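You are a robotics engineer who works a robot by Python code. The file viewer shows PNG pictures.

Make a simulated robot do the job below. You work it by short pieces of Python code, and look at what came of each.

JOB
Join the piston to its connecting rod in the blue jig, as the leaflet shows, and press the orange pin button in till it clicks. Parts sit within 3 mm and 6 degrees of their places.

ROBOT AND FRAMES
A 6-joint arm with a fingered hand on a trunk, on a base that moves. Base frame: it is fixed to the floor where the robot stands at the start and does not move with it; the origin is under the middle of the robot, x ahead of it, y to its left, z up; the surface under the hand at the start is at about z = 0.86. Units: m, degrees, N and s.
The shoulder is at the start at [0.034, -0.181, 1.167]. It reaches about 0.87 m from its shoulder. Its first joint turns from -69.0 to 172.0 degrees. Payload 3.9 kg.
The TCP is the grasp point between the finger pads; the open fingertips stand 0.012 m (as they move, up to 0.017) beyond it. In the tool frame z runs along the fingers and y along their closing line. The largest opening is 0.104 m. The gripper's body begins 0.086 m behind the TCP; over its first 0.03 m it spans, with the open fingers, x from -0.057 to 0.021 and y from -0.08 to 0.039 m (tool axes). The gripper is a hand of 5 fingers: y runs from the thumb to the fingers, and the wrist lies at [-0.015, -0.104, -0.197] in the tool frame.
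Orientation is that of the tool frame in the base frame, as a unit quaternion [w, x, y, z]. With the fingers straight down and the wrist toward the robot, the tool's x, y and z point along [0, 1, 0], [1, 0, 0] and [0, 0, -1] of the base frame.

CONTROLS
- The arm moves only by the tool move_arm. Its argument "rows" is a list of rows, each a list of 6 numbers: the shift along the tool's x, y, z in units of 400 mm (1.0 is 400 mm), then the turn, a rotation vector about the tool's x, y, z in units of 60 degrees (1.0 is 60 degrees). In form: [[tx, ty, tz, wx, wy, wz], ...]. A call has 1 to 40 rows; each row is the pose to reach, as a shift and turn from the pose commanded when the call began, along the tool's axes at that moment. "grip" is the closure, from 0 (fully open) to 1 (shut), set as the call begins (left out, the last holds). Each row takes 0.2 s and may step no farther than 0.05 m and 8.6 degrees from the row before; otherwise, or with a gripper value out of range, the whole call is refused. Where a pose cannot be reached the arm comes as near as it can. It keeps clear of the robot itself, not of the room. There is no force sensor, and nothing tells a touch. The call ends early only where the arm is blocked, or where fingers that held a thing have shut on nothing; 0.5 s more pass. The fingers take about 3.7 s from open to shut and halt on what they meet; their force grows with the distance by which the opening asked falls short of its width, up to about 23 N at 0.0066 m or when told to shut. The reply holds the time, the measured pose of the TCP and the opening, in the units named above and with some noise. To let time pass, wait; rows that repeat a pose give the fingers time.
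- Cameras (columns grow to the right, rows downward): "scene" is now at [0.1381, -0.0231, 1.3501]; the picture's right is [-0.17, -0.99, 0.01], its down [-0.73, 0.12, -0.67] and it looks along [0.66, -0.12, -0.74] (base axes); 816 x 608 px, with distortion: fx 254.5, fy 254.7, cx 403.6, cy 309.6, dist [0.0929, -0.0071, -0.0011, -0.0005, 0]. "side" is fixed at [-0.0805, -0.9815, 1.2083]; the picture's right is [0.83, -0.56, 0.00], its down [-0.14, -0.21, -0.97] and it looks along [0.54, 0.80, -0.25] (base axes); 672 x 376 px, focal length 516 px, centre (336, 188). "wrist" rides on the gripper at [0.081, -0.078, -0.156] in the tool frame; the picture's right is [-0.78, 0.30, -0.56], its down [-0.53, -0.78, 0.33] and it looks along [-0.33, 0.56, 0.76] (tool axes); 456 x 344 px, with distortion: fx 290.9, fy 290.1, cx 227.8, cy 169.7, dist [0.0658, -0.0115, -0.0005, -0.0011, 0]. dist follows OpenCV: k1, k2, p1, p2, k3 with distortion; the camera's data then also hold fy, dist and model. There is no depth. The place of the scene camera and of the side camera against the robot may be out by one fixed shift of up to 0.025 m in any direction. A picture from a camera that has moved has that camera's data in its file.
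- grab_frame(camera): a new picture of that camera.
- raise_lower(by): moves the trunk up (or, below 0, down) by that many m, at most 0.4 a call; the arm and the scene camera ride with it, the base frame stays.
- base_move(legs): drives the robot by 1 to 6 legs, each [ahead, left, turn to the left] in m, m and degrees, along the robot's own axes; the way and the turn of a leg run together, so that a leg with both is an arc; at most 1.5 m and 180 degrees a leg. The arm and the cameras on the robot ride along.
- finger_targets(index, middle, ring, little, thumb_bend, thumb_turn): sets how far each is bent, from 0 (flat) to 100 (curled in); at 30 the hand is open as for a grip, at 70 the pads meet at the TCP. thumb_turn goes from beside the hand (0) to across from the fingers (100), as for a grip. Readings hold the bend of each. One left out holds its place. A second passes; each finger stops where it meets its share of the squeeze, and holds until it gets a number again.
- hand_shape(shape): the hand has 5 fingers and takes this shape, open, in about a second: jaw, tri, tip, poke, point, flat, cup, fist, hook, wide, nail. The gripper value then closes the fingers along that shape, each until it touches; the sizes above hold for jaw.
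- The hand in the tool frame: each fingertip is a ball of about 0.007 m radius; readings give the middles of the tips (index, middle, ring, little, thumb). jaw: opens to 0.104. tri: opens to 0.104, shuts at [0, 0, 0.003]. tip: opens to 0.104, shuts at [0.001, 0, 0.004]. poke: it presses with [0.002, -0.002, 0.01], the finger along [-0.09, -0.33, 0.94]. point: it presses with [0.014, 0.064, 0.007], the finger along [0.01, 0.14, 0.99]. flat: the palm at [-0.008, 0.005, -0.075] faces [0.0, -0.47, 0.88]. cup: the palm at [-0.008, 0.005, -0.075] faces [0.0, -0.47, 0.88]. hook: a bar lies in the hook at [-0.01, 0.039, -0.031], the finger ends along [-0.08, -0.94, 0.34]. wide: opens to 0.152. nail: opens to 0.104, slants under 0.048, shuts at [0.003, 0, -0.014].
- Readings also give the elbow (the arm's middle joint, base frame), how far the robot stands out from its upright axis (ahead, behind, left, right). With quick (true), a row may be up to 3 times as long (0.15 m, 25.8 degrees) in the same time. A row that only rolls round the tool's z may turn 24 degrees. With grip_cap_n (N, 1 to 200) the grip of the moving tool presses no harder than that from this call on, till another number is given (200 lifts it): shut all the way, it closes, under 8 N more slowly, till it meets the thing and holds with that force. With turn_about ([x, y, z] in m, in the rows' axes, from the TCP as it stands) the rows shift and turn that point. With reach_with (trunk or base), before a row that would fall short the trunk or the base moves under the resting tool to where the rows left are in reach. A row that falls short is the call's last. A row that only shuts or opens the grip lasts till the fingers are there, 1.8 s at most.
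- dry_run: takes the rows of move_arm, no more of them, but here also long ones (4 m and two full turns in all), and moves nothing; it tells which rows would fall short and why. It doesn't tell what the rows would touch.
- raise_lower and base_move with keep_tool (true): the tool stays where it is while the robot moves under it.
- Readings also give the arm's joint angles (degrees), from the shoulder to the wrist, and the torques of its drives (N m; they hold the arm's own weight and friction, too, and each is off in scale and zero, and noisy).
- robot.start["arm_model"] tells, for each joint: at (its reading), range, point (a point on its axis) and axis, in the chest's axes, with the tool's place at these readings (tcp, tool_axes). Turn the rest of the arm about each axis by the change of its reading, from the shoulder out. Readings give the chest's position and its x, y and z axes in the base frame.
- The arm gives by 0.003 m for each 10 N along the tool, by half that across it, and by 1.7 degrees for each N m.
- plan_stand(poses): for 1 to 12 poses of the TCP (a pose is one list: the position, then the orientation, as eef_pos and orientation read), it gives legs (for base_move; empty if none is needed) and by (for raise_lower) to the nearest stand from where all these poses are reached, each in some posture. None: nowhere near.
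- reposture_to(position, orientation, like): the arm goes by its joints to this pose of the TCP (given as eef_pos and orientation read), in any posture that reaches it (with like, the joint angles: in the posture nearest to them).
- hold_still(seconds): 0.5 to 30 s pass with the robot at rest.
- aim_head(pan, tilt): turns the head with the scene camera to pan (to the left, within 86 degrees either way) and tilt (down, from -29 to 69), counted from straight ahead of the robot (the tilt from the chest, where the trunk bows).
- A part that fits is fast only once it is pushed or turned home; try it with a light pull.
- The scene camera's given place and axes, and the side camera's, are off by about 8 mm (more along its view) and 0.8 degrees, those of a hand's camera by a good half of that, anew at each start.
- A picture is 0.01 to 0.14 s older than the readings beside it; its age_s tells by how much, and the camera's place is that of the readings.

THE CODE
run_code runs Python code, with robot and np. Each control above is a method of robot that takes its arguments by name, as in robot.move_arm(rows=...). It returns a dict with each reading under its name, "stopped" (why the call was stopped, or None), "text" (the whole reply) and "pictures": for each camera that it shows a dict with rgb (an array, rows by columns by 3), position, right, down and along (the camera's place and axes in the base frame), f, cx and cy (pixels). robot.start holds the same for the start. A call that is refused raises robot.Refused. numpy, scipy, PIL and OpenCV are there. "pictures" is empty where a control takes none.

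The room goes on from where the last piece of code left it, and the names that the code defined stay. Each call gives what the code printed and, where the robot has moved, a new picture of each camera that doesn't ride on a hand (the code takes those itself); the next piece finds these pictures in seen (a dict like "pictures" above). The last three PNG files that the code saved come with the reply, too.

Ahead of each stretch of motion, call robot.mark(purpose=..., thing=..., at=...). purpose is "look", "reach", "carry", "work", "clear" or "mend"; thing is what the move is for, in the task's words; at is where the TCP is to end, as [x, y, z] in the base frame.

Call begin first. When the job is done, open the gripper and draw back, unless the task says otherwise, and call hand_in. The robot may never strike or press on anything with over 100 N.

Request:
begin()

```text
The code runs in /workdir/runs/start0.
time_s: 0.0
eef_pos: [0.2012, -0.2816, 1.2035]
orientation: [0.0, 0.707, 0.707, -0.001]
finger_gap: 0.1035
shape: jaw
bend: [30.0, 30.0, 30.0, 30.0, 30.0, 97.0]
fingertips: [[0.0053, 0.058, 0.0033], [-0.0104, 0.0596, 0.004], [-0.0276, 0.0591, 0.0003], [-0.0432, 0.0575, -0.0185], [-0.0002, -0.0597, 0.002]]
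joint angles: [72.9, 93.9, 0.0, 130.7, -66.3, 110.6, -136.2]
joint torques: [2.31, 4.21, 0.11, -4.18, 0.08, -0.54, -0.04]
elbow: [0.0231, -0.5121, 1.2034]
trunk travel left (down, up): [-0.274, 0.183]
robot x, y, heading: [0.0032, 0.0016, -0.0]
stands out: [0.284, 0.284, 0.284, 0.586]
chest position: [-0.0066, -0.0049, 1.169]
chest axes: [[0.996, 0.0003, -0.089], [0.0, 1.0, 0.0036], [0.089, -0.0036, 0.996]]
head pan, tilt: [-9.6, 42.6]
at 0 s; pictures: scene, side
```

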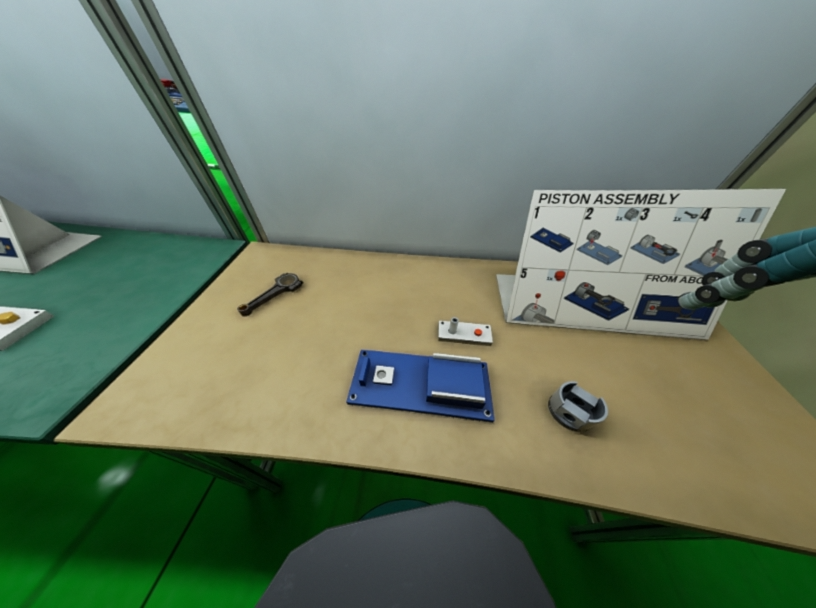

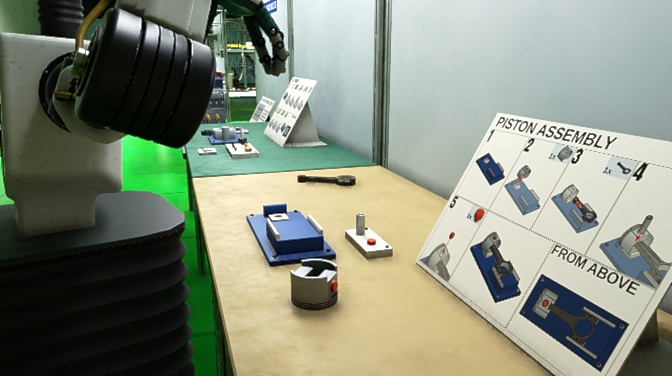

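```python
from PIL import Image
import cv2, json
print(robot.start.keys())
print(robot.start['arm_model'])
for k,v in robot.start['pictures'].items():
    print(k, {a:b for a,b in v.items() if a!='rgb'})
def crop(p, box, s, name):
    im = Image.fromarray(p['rgb'] if isinstance(p,dict) else p).crop(box)
    im = im.resize((int(im.width*s), int(im.height*s)), Image.BICUBIC)
    im.save(name)
P=robot.start['pictures']
crop(P['scene'],(490,175,800,350),4.5,'a.png')
crop(P['side'],(410,100,672,376),4.5,'b.png')
r=robot.grab_frame(camera='wrist')
print(r['text'])
crop(r['pictures']['wrist'],(0,0,456,344),2.5,'c.png')
```

```text
dict_keys(['stopped', 'text', 'time_s', 'eef_pos', 'orientation', 'finger_gap', 'shape', 'bend', 'fingertips', 'joint angles', 'joint torques', 'elbow', 'trunk travel left (down, up)', 'robot x, y, heading', 'stands out', 'chest position', 'chest axes', 'head pan, tilt', 'pictures', 'arm_model'])
{'at': [72.94, 93.95, 0.0, 130.68, -66.26, 110.58, -136.2], 'range': [[-66.0, 170.0], [-23.0, 147.0], [0.0, 0.0], [2.0, 144.0], [-164.0, 164.0], [-115.0, 115.0], [-172.0, 172.0]], 'point': [[0.04, -0.1074, 0.0015], [0.04, -0.1771, 0.0017], [0.0334, -0.2761, 0.0041], [0.0269, -0.5071, 0.0381], [0.0569, -0.4663, 0.1261], [0.0799, -0.2874, 0.2434], [0.1168, -0.2877, 0.2026]], 'axis': [[-0.0003, -1.0, 0.0036], [-0.2935, -0.0034, -0.956], [0.0, 0.0, 0.0], [-0.9537, 0.0702, 0.2925], [0.2657, 0.6527, 0.7095], [-0.5131, 0.7188, -0.4691], [0.6707, -0.0053, -0.7417]], 'slides': [False, False, False, False, False, False, False], 'tcp': [0.2016, -0.2737, 0.0561], 'tool_axes': [[0.0004, 1.0, -0.0068], [0.996, 0.0003, 0.0893], [0.0893, -0.0068, -0.996]]}
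scene {'position': array([ 0.1381, -0.0231,  1.3501]), 'right': array([-0.166 , -0.9861,  0.0113]), 'down': array([-0.7301,  0.1152, -0.6736]), 'along': array([ 0.6629, -0.12  , -0.739 ]), 'f': 254.5, 'cx': 403.6, 'cy': 309.6, 'fy': 254.7, 'dist': array([ 0.0929, -0.0071, -0.0011, -0.0005,  0.    ]), 'model': 'radial', 'age_s': 0.044}
wrist {'position': array([ 0.1217, -0.2016,  1.3592]), 'right': array([ 0.2961, -0.7767,  0.5559]), 'down': array([-0.7772, -0.5343, -0.3325]), 'along': array([ 0.5553, -0.3336, -0.7619]), 'f': 290.9, 'cx': 227.8, 'cy': 169.7, 'fy': 290.1, 'dist': array([ 0.0658, -0.0115, -0.0005, -0.0011,  0.    ]), 'model': 'radial', 'age_s': 0.056}
side {'position': array([-0.0805, -0.9815,  1.2083]), 'right': array([ 0.8312, -0.556 ,  0.    ]), 'down': array([-0.1405, -0.21  , -0.9676]), 'along': array([ 0.538 ,  0.8042, -0.2526]), 'f': 516.5, 'cx': 336.0, 'cy': 188.0, 'age_s': 0.08}
taken
at 0 s; pictures: a.png, b.png, c.png
```

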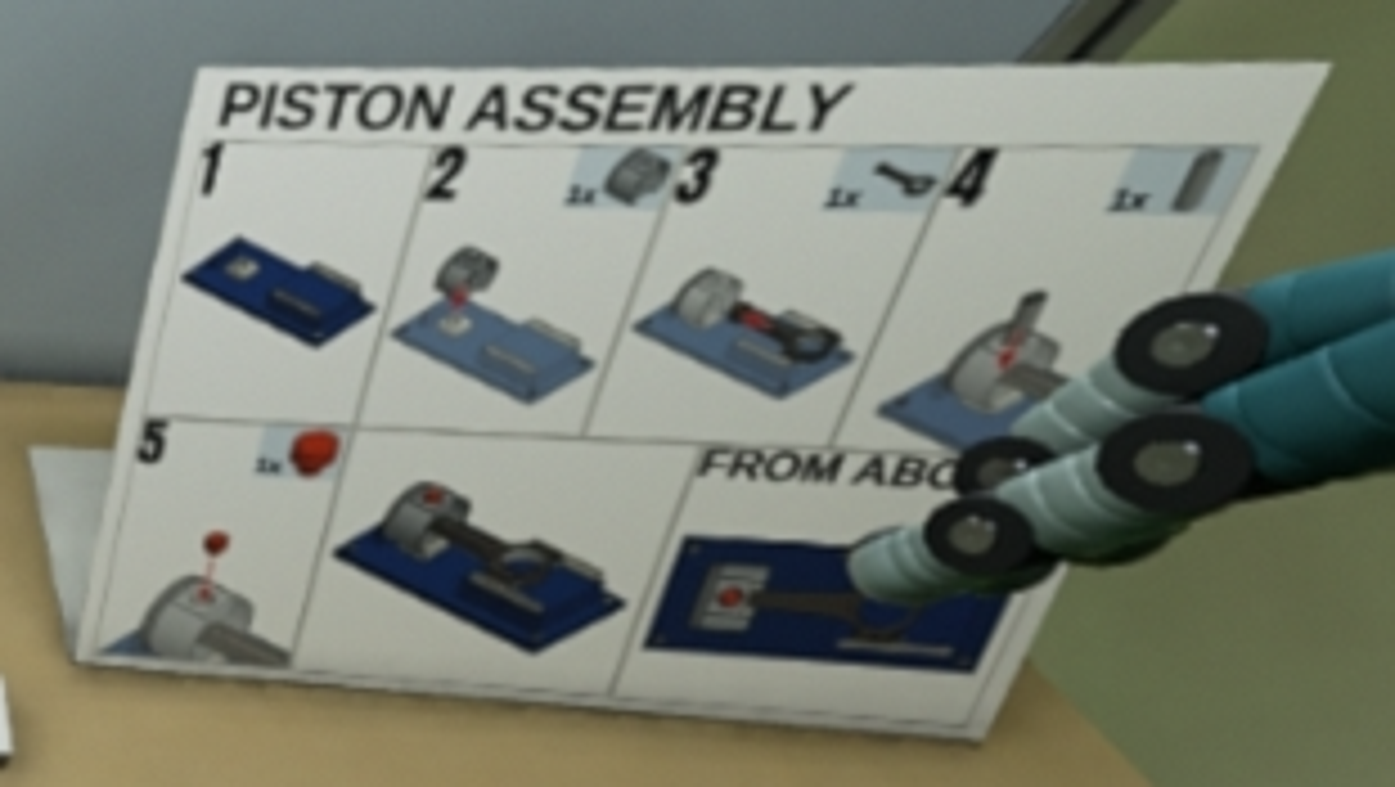

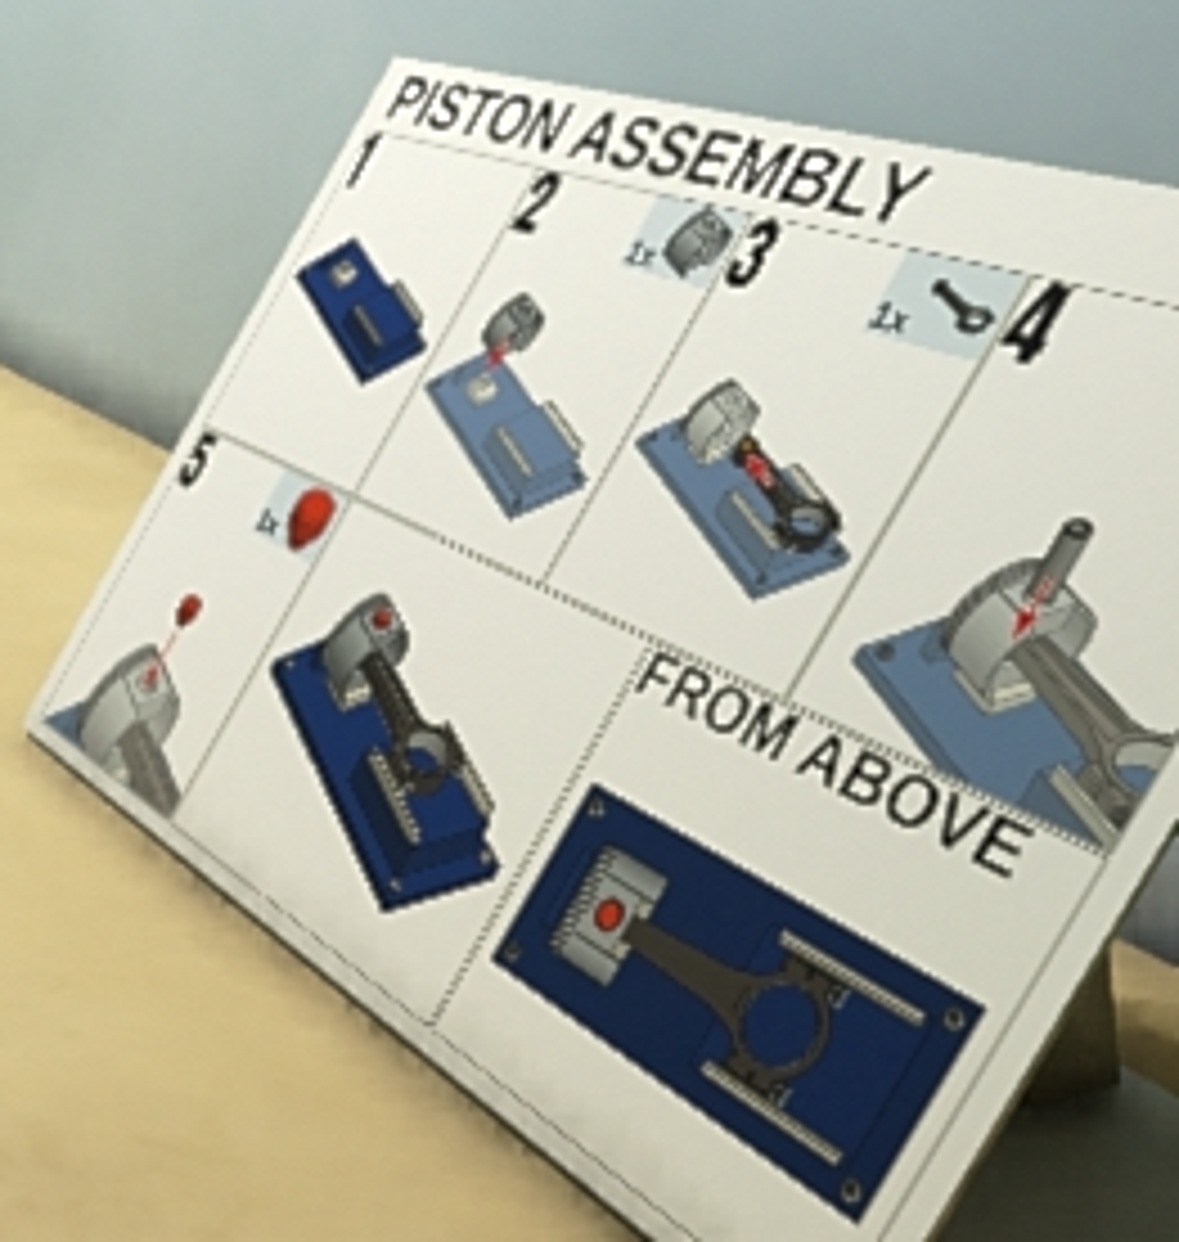

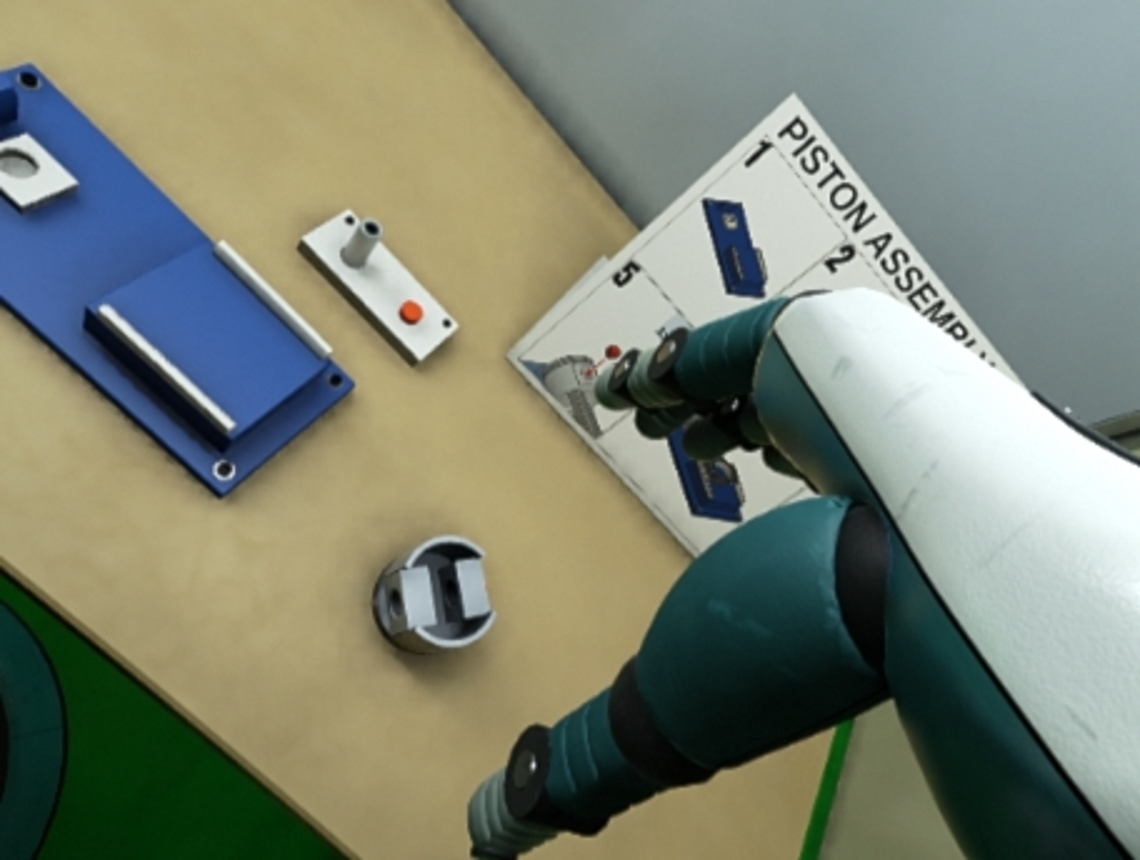

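```python
W0=r['pictures']['wrist']
crop(P['scene'],(330,300,630,450),5,'a.png')
crop(P['side'],(230,160,420,320),7,'b.png')
crop(P['scene'],(220,260,320,330),12,'c.png')
```

```text
at 0 s; pictures: a.png, b.png, c.png
```

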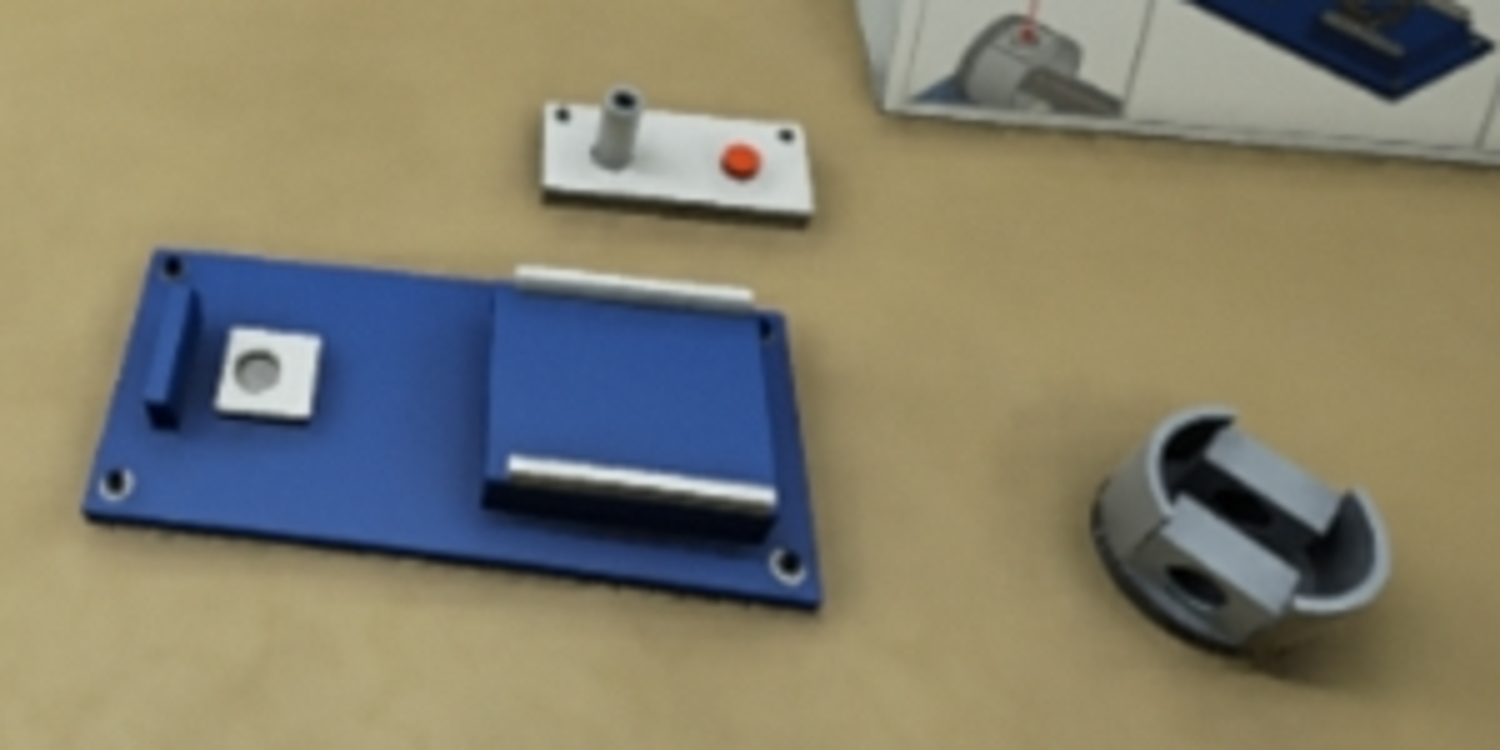

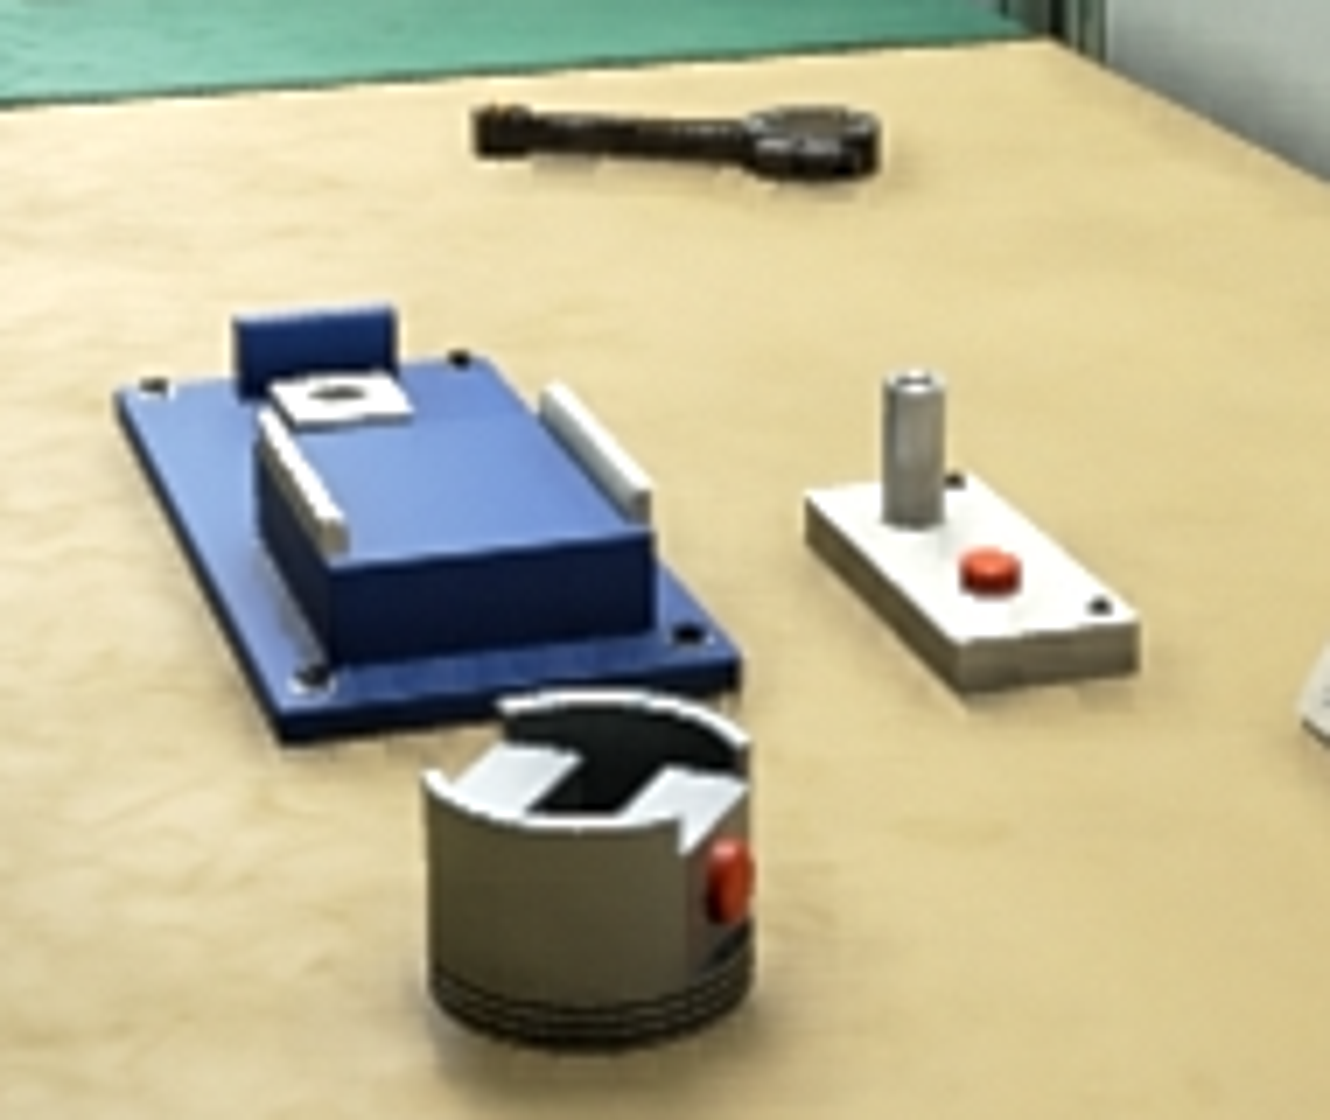

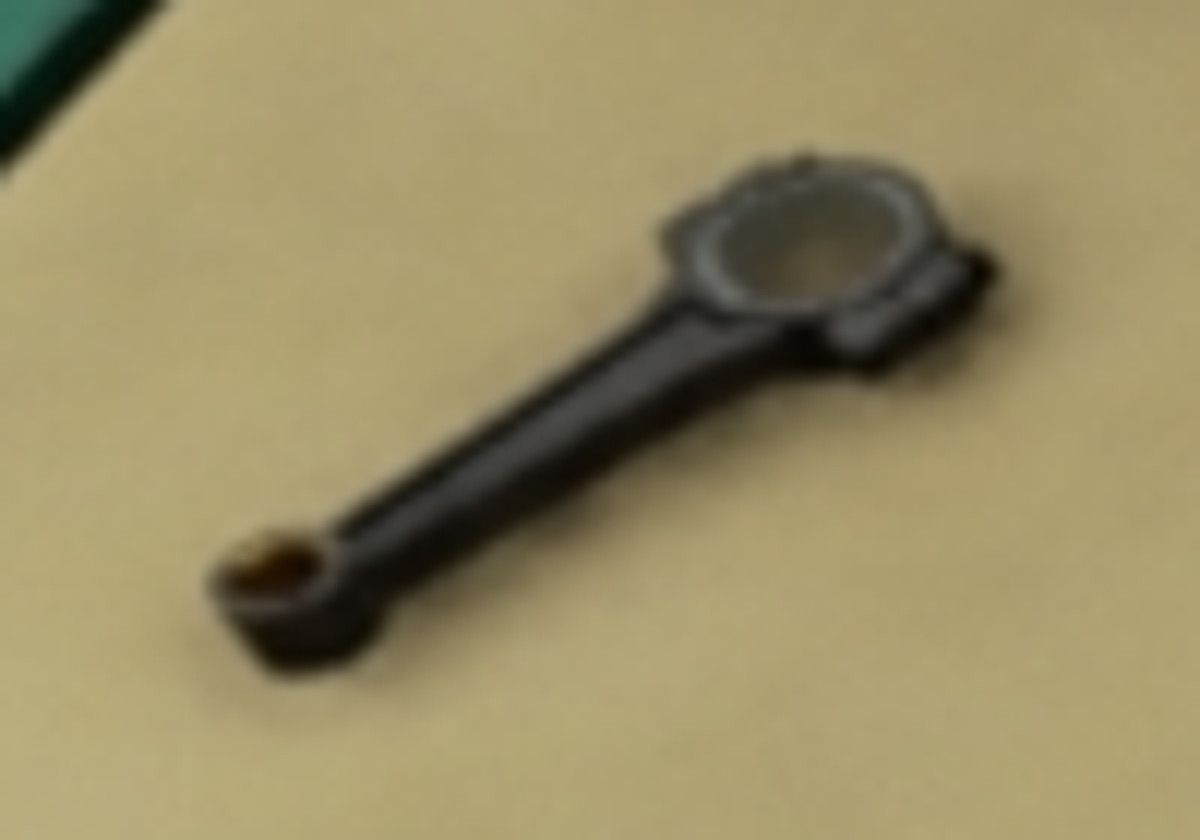

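```python
from scipy.spatial.transform import Rotation as Rot
from scipy.optimize import least_squares
from PIL import ImageDraw
np.set_printoptions(precision=4, suppress=True, linewidth=150)
def grab(cam,n=6):
    acc=None; ps=[]; rs=[]
    for i in range(n):
        r=robot.grab_frame(camera=cam); p=r['pictures'][cam]
        acc=p['rgb'].astype(float) if acc is None else acc+p['rgb']
        ps.append(p); rs.append(r)
    q=dict(ps[-1]); q['rgb']=(acc/n+0.5).astype(np.uint8)
    for k in ['position','right','down','along']:
        q[k]=np.mean([p[k] for p in ps],0)
    q['r']=rs[-1]
    q['sd']=np.std([p['position'] for p in ps],0)
    return q
def K(p): return np.array([[p['f'],0,p['cx']],[0,p.get('fy',p['f']),p['cy']],[0,0,1.]])
def D(p): return np.array(p.get('dist',np.zeros(5)),float)
def CR(p): return np.stack([p['right'],p['down'],p['along']],1)
def ray(p,uv):
    n=cv2.undistortPointsIter(np.array([[uv]],float),K(p),D(p),None,None,(3,50,1e-9))[0,0]
    d=CR(p)@np.array([n[0],n[1],1]); return d/np.linalg.norm(d)
def onz(p,uv,z):
    d=ray(p,uv); return p['position']+d*(z-p['position'][2])/d[2]
def proj(p,X):
    X=np.atleast_2d(X); c=(X-p['position'])@CR(p)
    x=c[:,0]/c[:,2]; y=c[:,1]/c[:,2]; k1,k2,p1,p2,k3=D(p); r2=x*x+y*y
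    g=1+k1*r2+k2*r2**2+k3*r2**3
    xd=x*g+2*p1*x*y+p2*(r2+2*x*x); yd=y*g+p1*(r2+2*y*y)+2*p2*x*y
    return np.stack([p['f']*xd+p['cx'],p.get('fy',p['f'])*yd+p['cy']],1)
def tri(obs):
    A=np.zeros((3,3)); b=np.zeros(3)
    for p,uv in obs:
        d=ray(p,uv); M=np.eye(3)-np.outer(d,d); A+=M; b+=M@p['position']
    X=np.linalg.solve(A,b)
    return X,[proj(p,X)[0]-np.array(uv) for p,uv in obs]
def gcrop(p,box,s,name,step=10,pts=None,lines=None,gamma=1.0):
    a=p['rgb']
    if gamma!=1: a=(255*(a/255.)**gamma).astype(np.uint8)
    im=Image.fromarray(a).crop(box); im=im.resize((int(im.width*s),int(im.height*s)),Image.BICUBIC)
    d=ImageDraw.Draw(im)
    f=lambda u,v:((u-box[0]+.5)*s,(v-box[1]+.5)*s)
    if step:
        for u in range(-(-box[0]//step)*step,box[2],step):
            x=f(u,0)[0]; d.line([(x,0),(x,8)],fill='red'); d.text((x+2,8),str(u),fill='red')
            for v in range(-(-box[1]//step)*step,box[3],step):
                y=f(u,v)[1]; d.ellipse([x-1,y-1,x+1,y+1],fill='red')
        for v in range(-(-box[1]//step)*step,box[3],step):
            y=f(0,v)[1]; d.line([(0,y),(8,y)],fill='red'); d.text((10,y-5),str(v),fill='red')
    if pts is not None:
        for u,v in pts:
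            x,y=f(u,v); d.line([(x-5,y),(x+5,y)],fill='lime'); d.line([(x,y-5),(x,y+5)],fill='lime')
    if lines is not None:
        for L in lines:
            d.line([f(u,v) for u,v in L],fill='lime',width=1)
    im.save(name)
S0=grab('scene',10); D0=grab('side',10); W0=grab('wrist',10)
print(W0['r'].keys(), W0['sd'], S0['sd'], W0['position'])
gcrop(S0,(340,310,505,430),9,'a.png')
gcrop(D0,(240,195,400,275),9,'b.png')
gcrop(W0,(0,15,195,205),6.5,'c.png')
```

```text
dict_keys(['stopped', 'text', 'taken', 'pictures']) [0. 0. 0.] [0. 0. 0.] [ 0.1217 -0.2016  1.3592]
at 0 s; pictures: a.png, b.png, c.png
```

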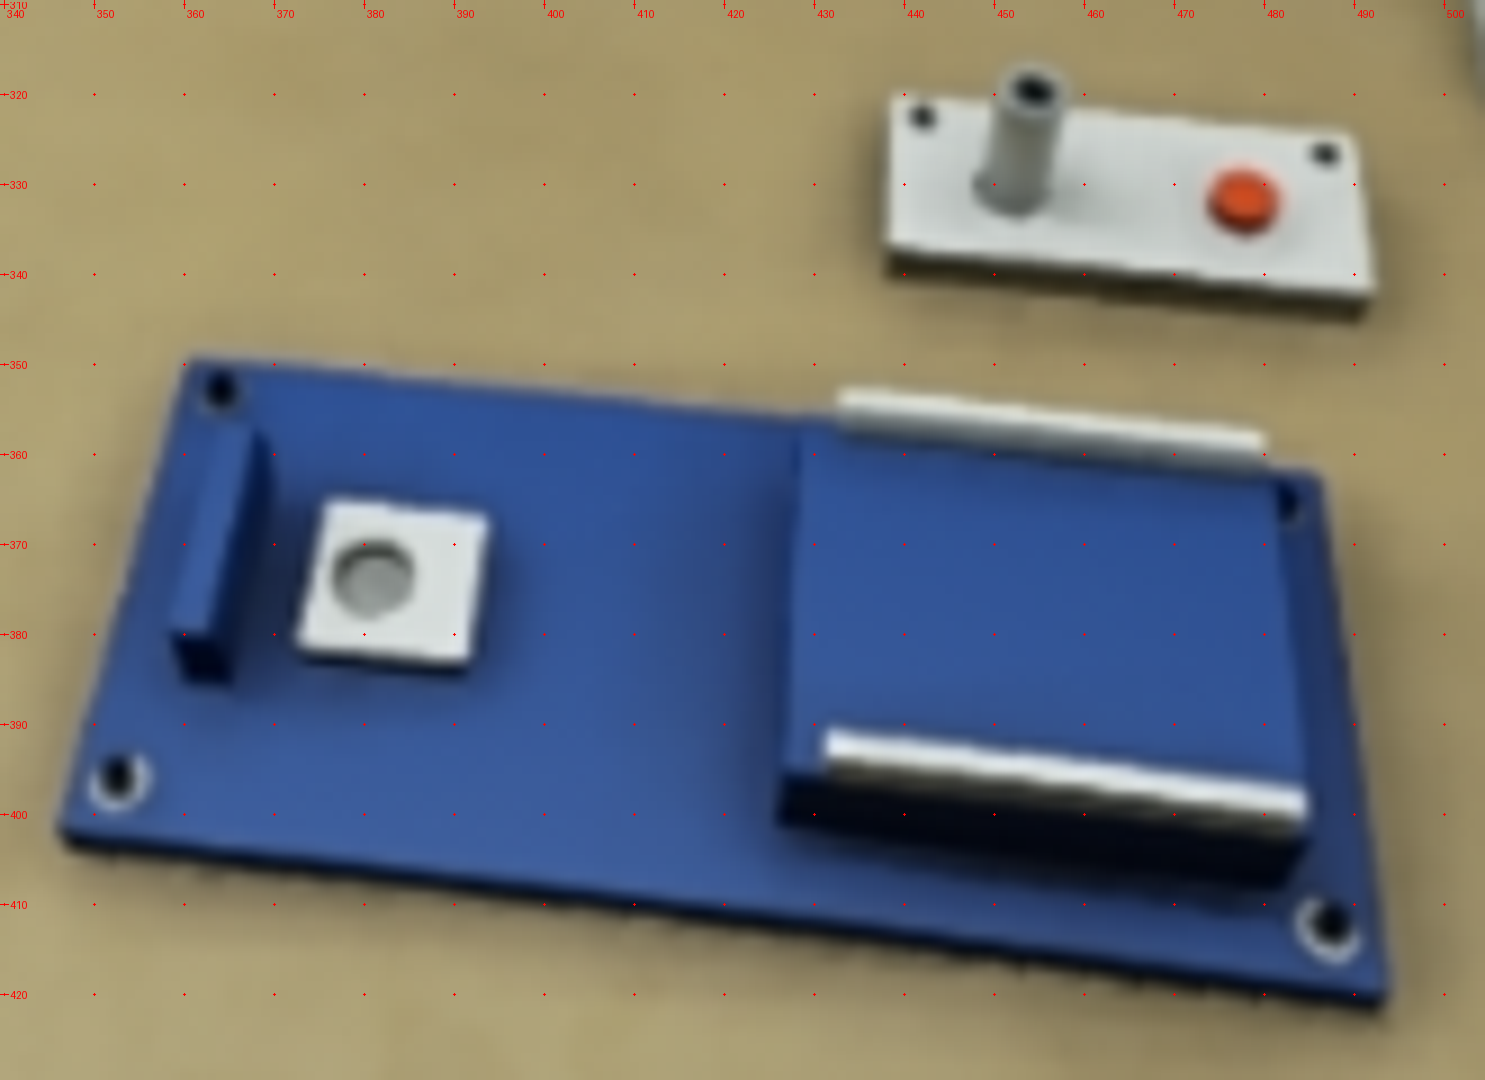

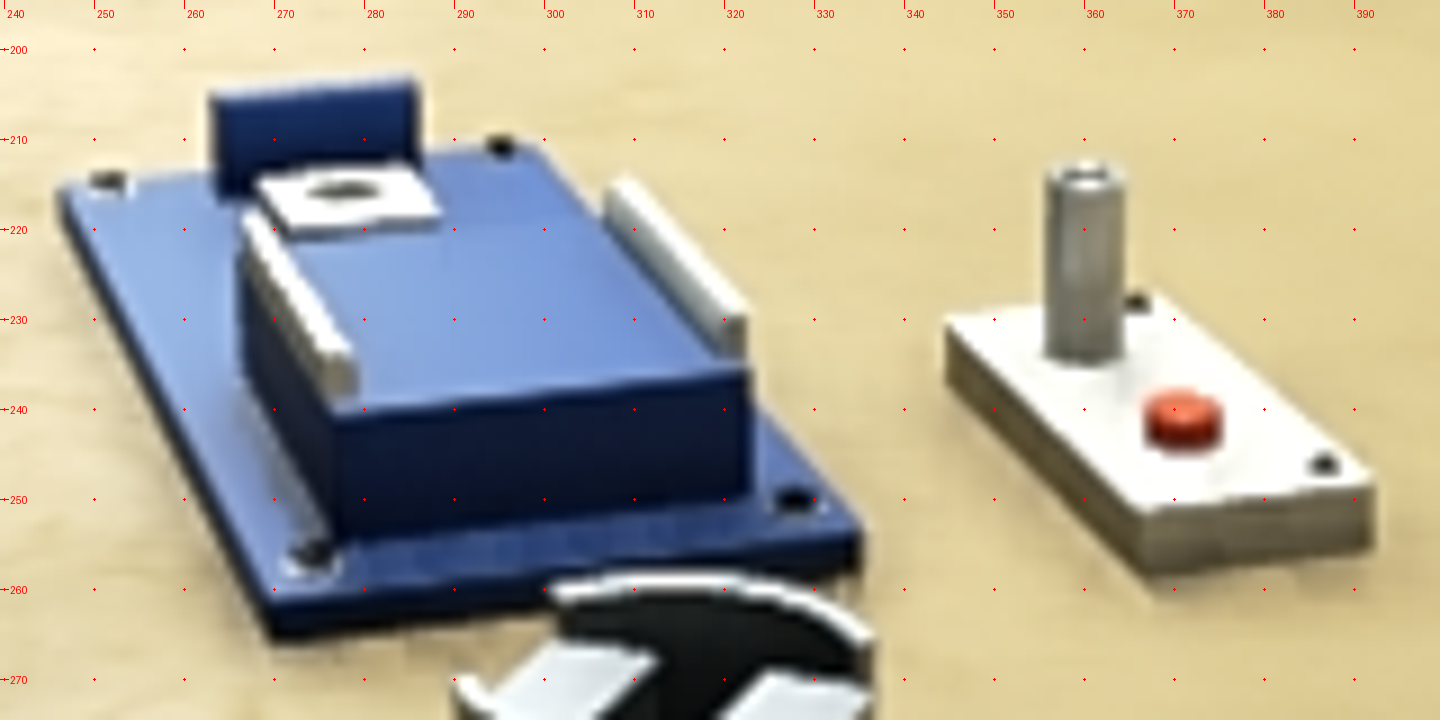

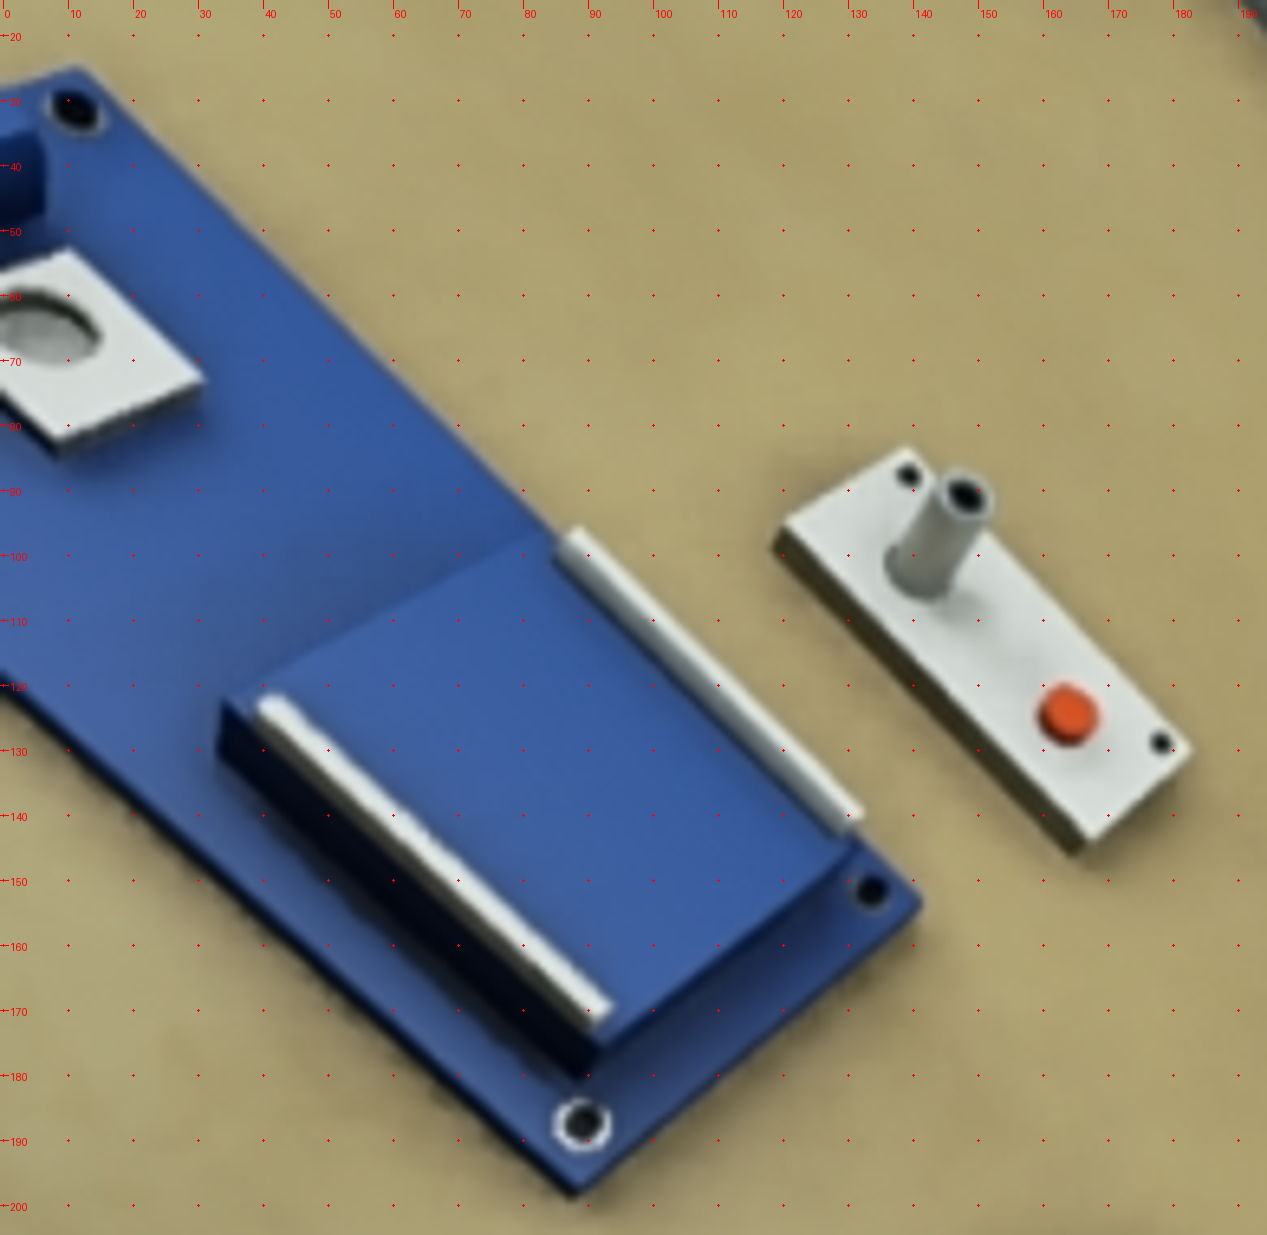

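```python
gcrop(S0,(540,370,620,440),14,'a.png',gamma=0.7)
gcrop(D0,(280,250,350,320),14,'b.png',gamma=0.8)
gcrop(W0,(140,205,210,275),14,'c.png',gamma=0.7)
```

```text
at 0 s; pictures: a.png, b.png, c.png
```

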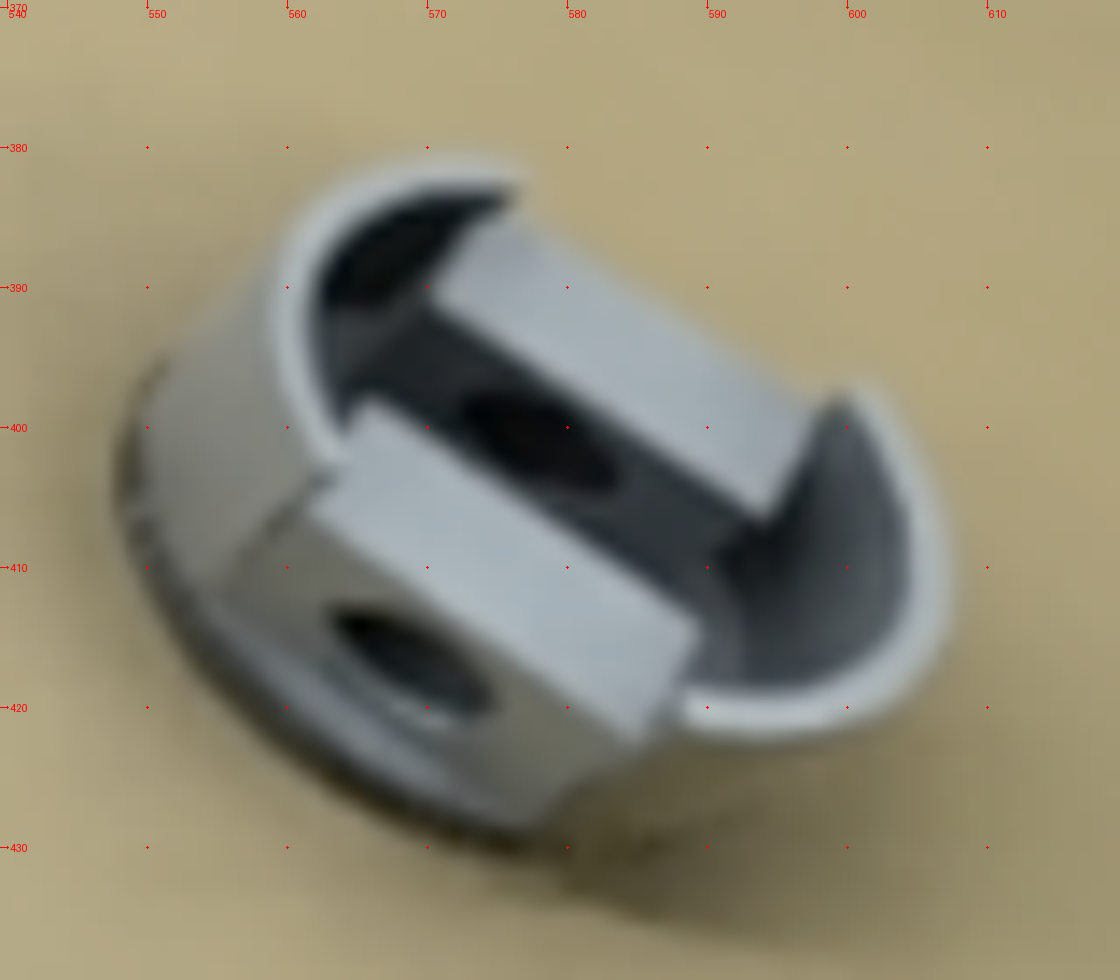

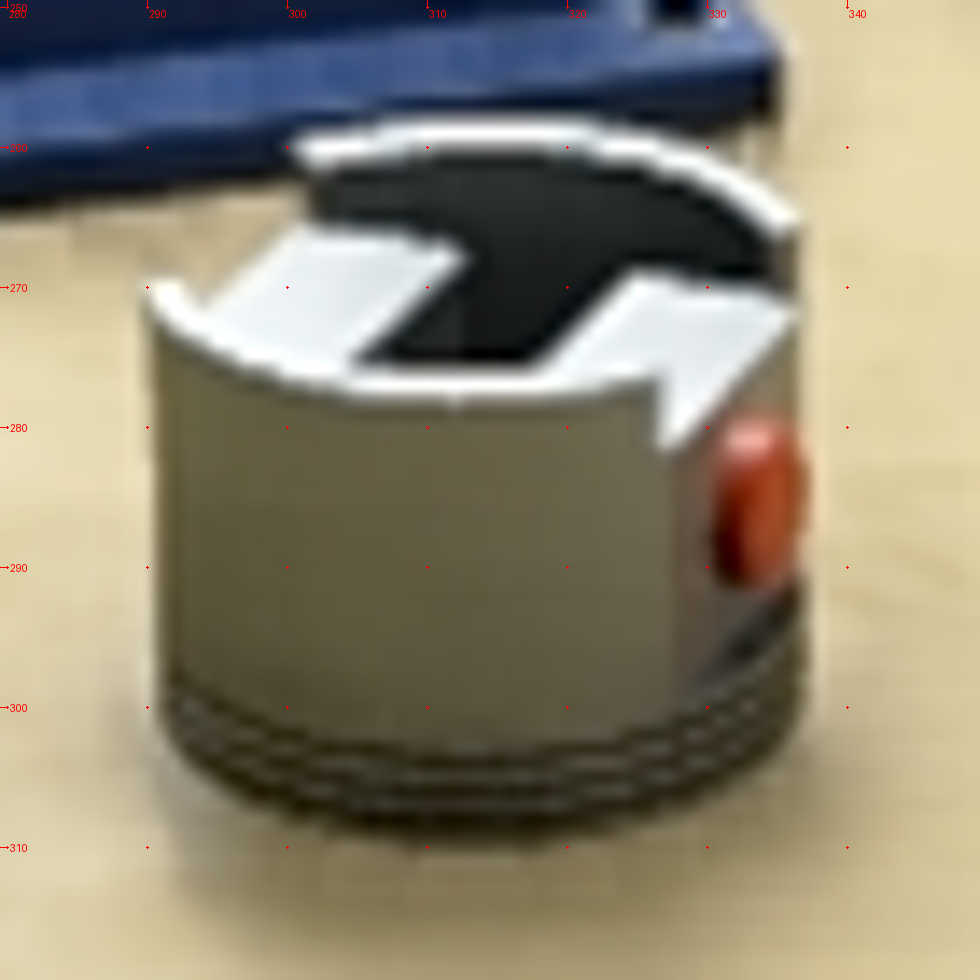

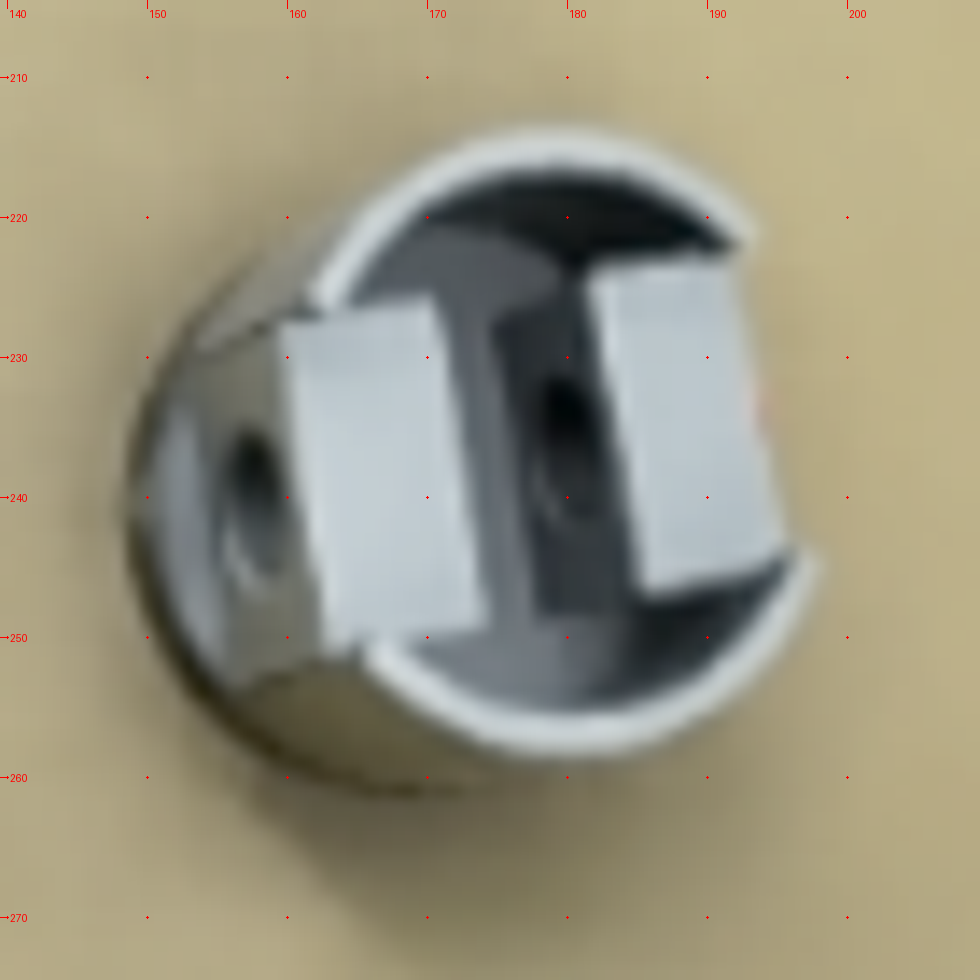

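```python
def Rq(q): return Rot.from_quat([q[1],q[2],q[3],q[0]]).as_matrix()
def qR(R):
    q=Rot.from_matrix(R).as_quat(); return [q[3],q[0],q[1],q[2]]
st=robot.start
R0=Rq(st['orientation']); p0=np.array(st['eef_pos'])
tips=p0+np.array(st['fingertips'])@R0.T
print(tips)
gcrop(S0,(660,210,816,330),8,'a.png',pts=proj(S0,tips))
gcrop(D0,(220,0,320,90),10,'b.png',pts=proj(D0,tips),gamma=0.6)
gcrop(W0,(160,100,456,344),4.5,'c.png',pts=proj(W0,tips),gamma=0.7,step=20)
print(R0.T@(W0['position']-p0)); print(R0.T@CR(W0))
```

```text
[[ 0.2592 -0.2763  1.2001]
 [ 0.2608 -0.292   1.1994]
 [ 0.2603 -0.3092  1.2032]
 [ 0.2587 -0.3248  1.222 ]
 [ 0.1415 -0.2818  1.2016]]
[ 0.0798 -0.0797 -0.1557]
[[-0.7775 -0.5338 -0.3325]
 [ 0.2953 -0.7767  0.5564]
 [-0.5552  0.3344  0.7616]]
at 0 s; pictures: a.png, b.png, c.png
```

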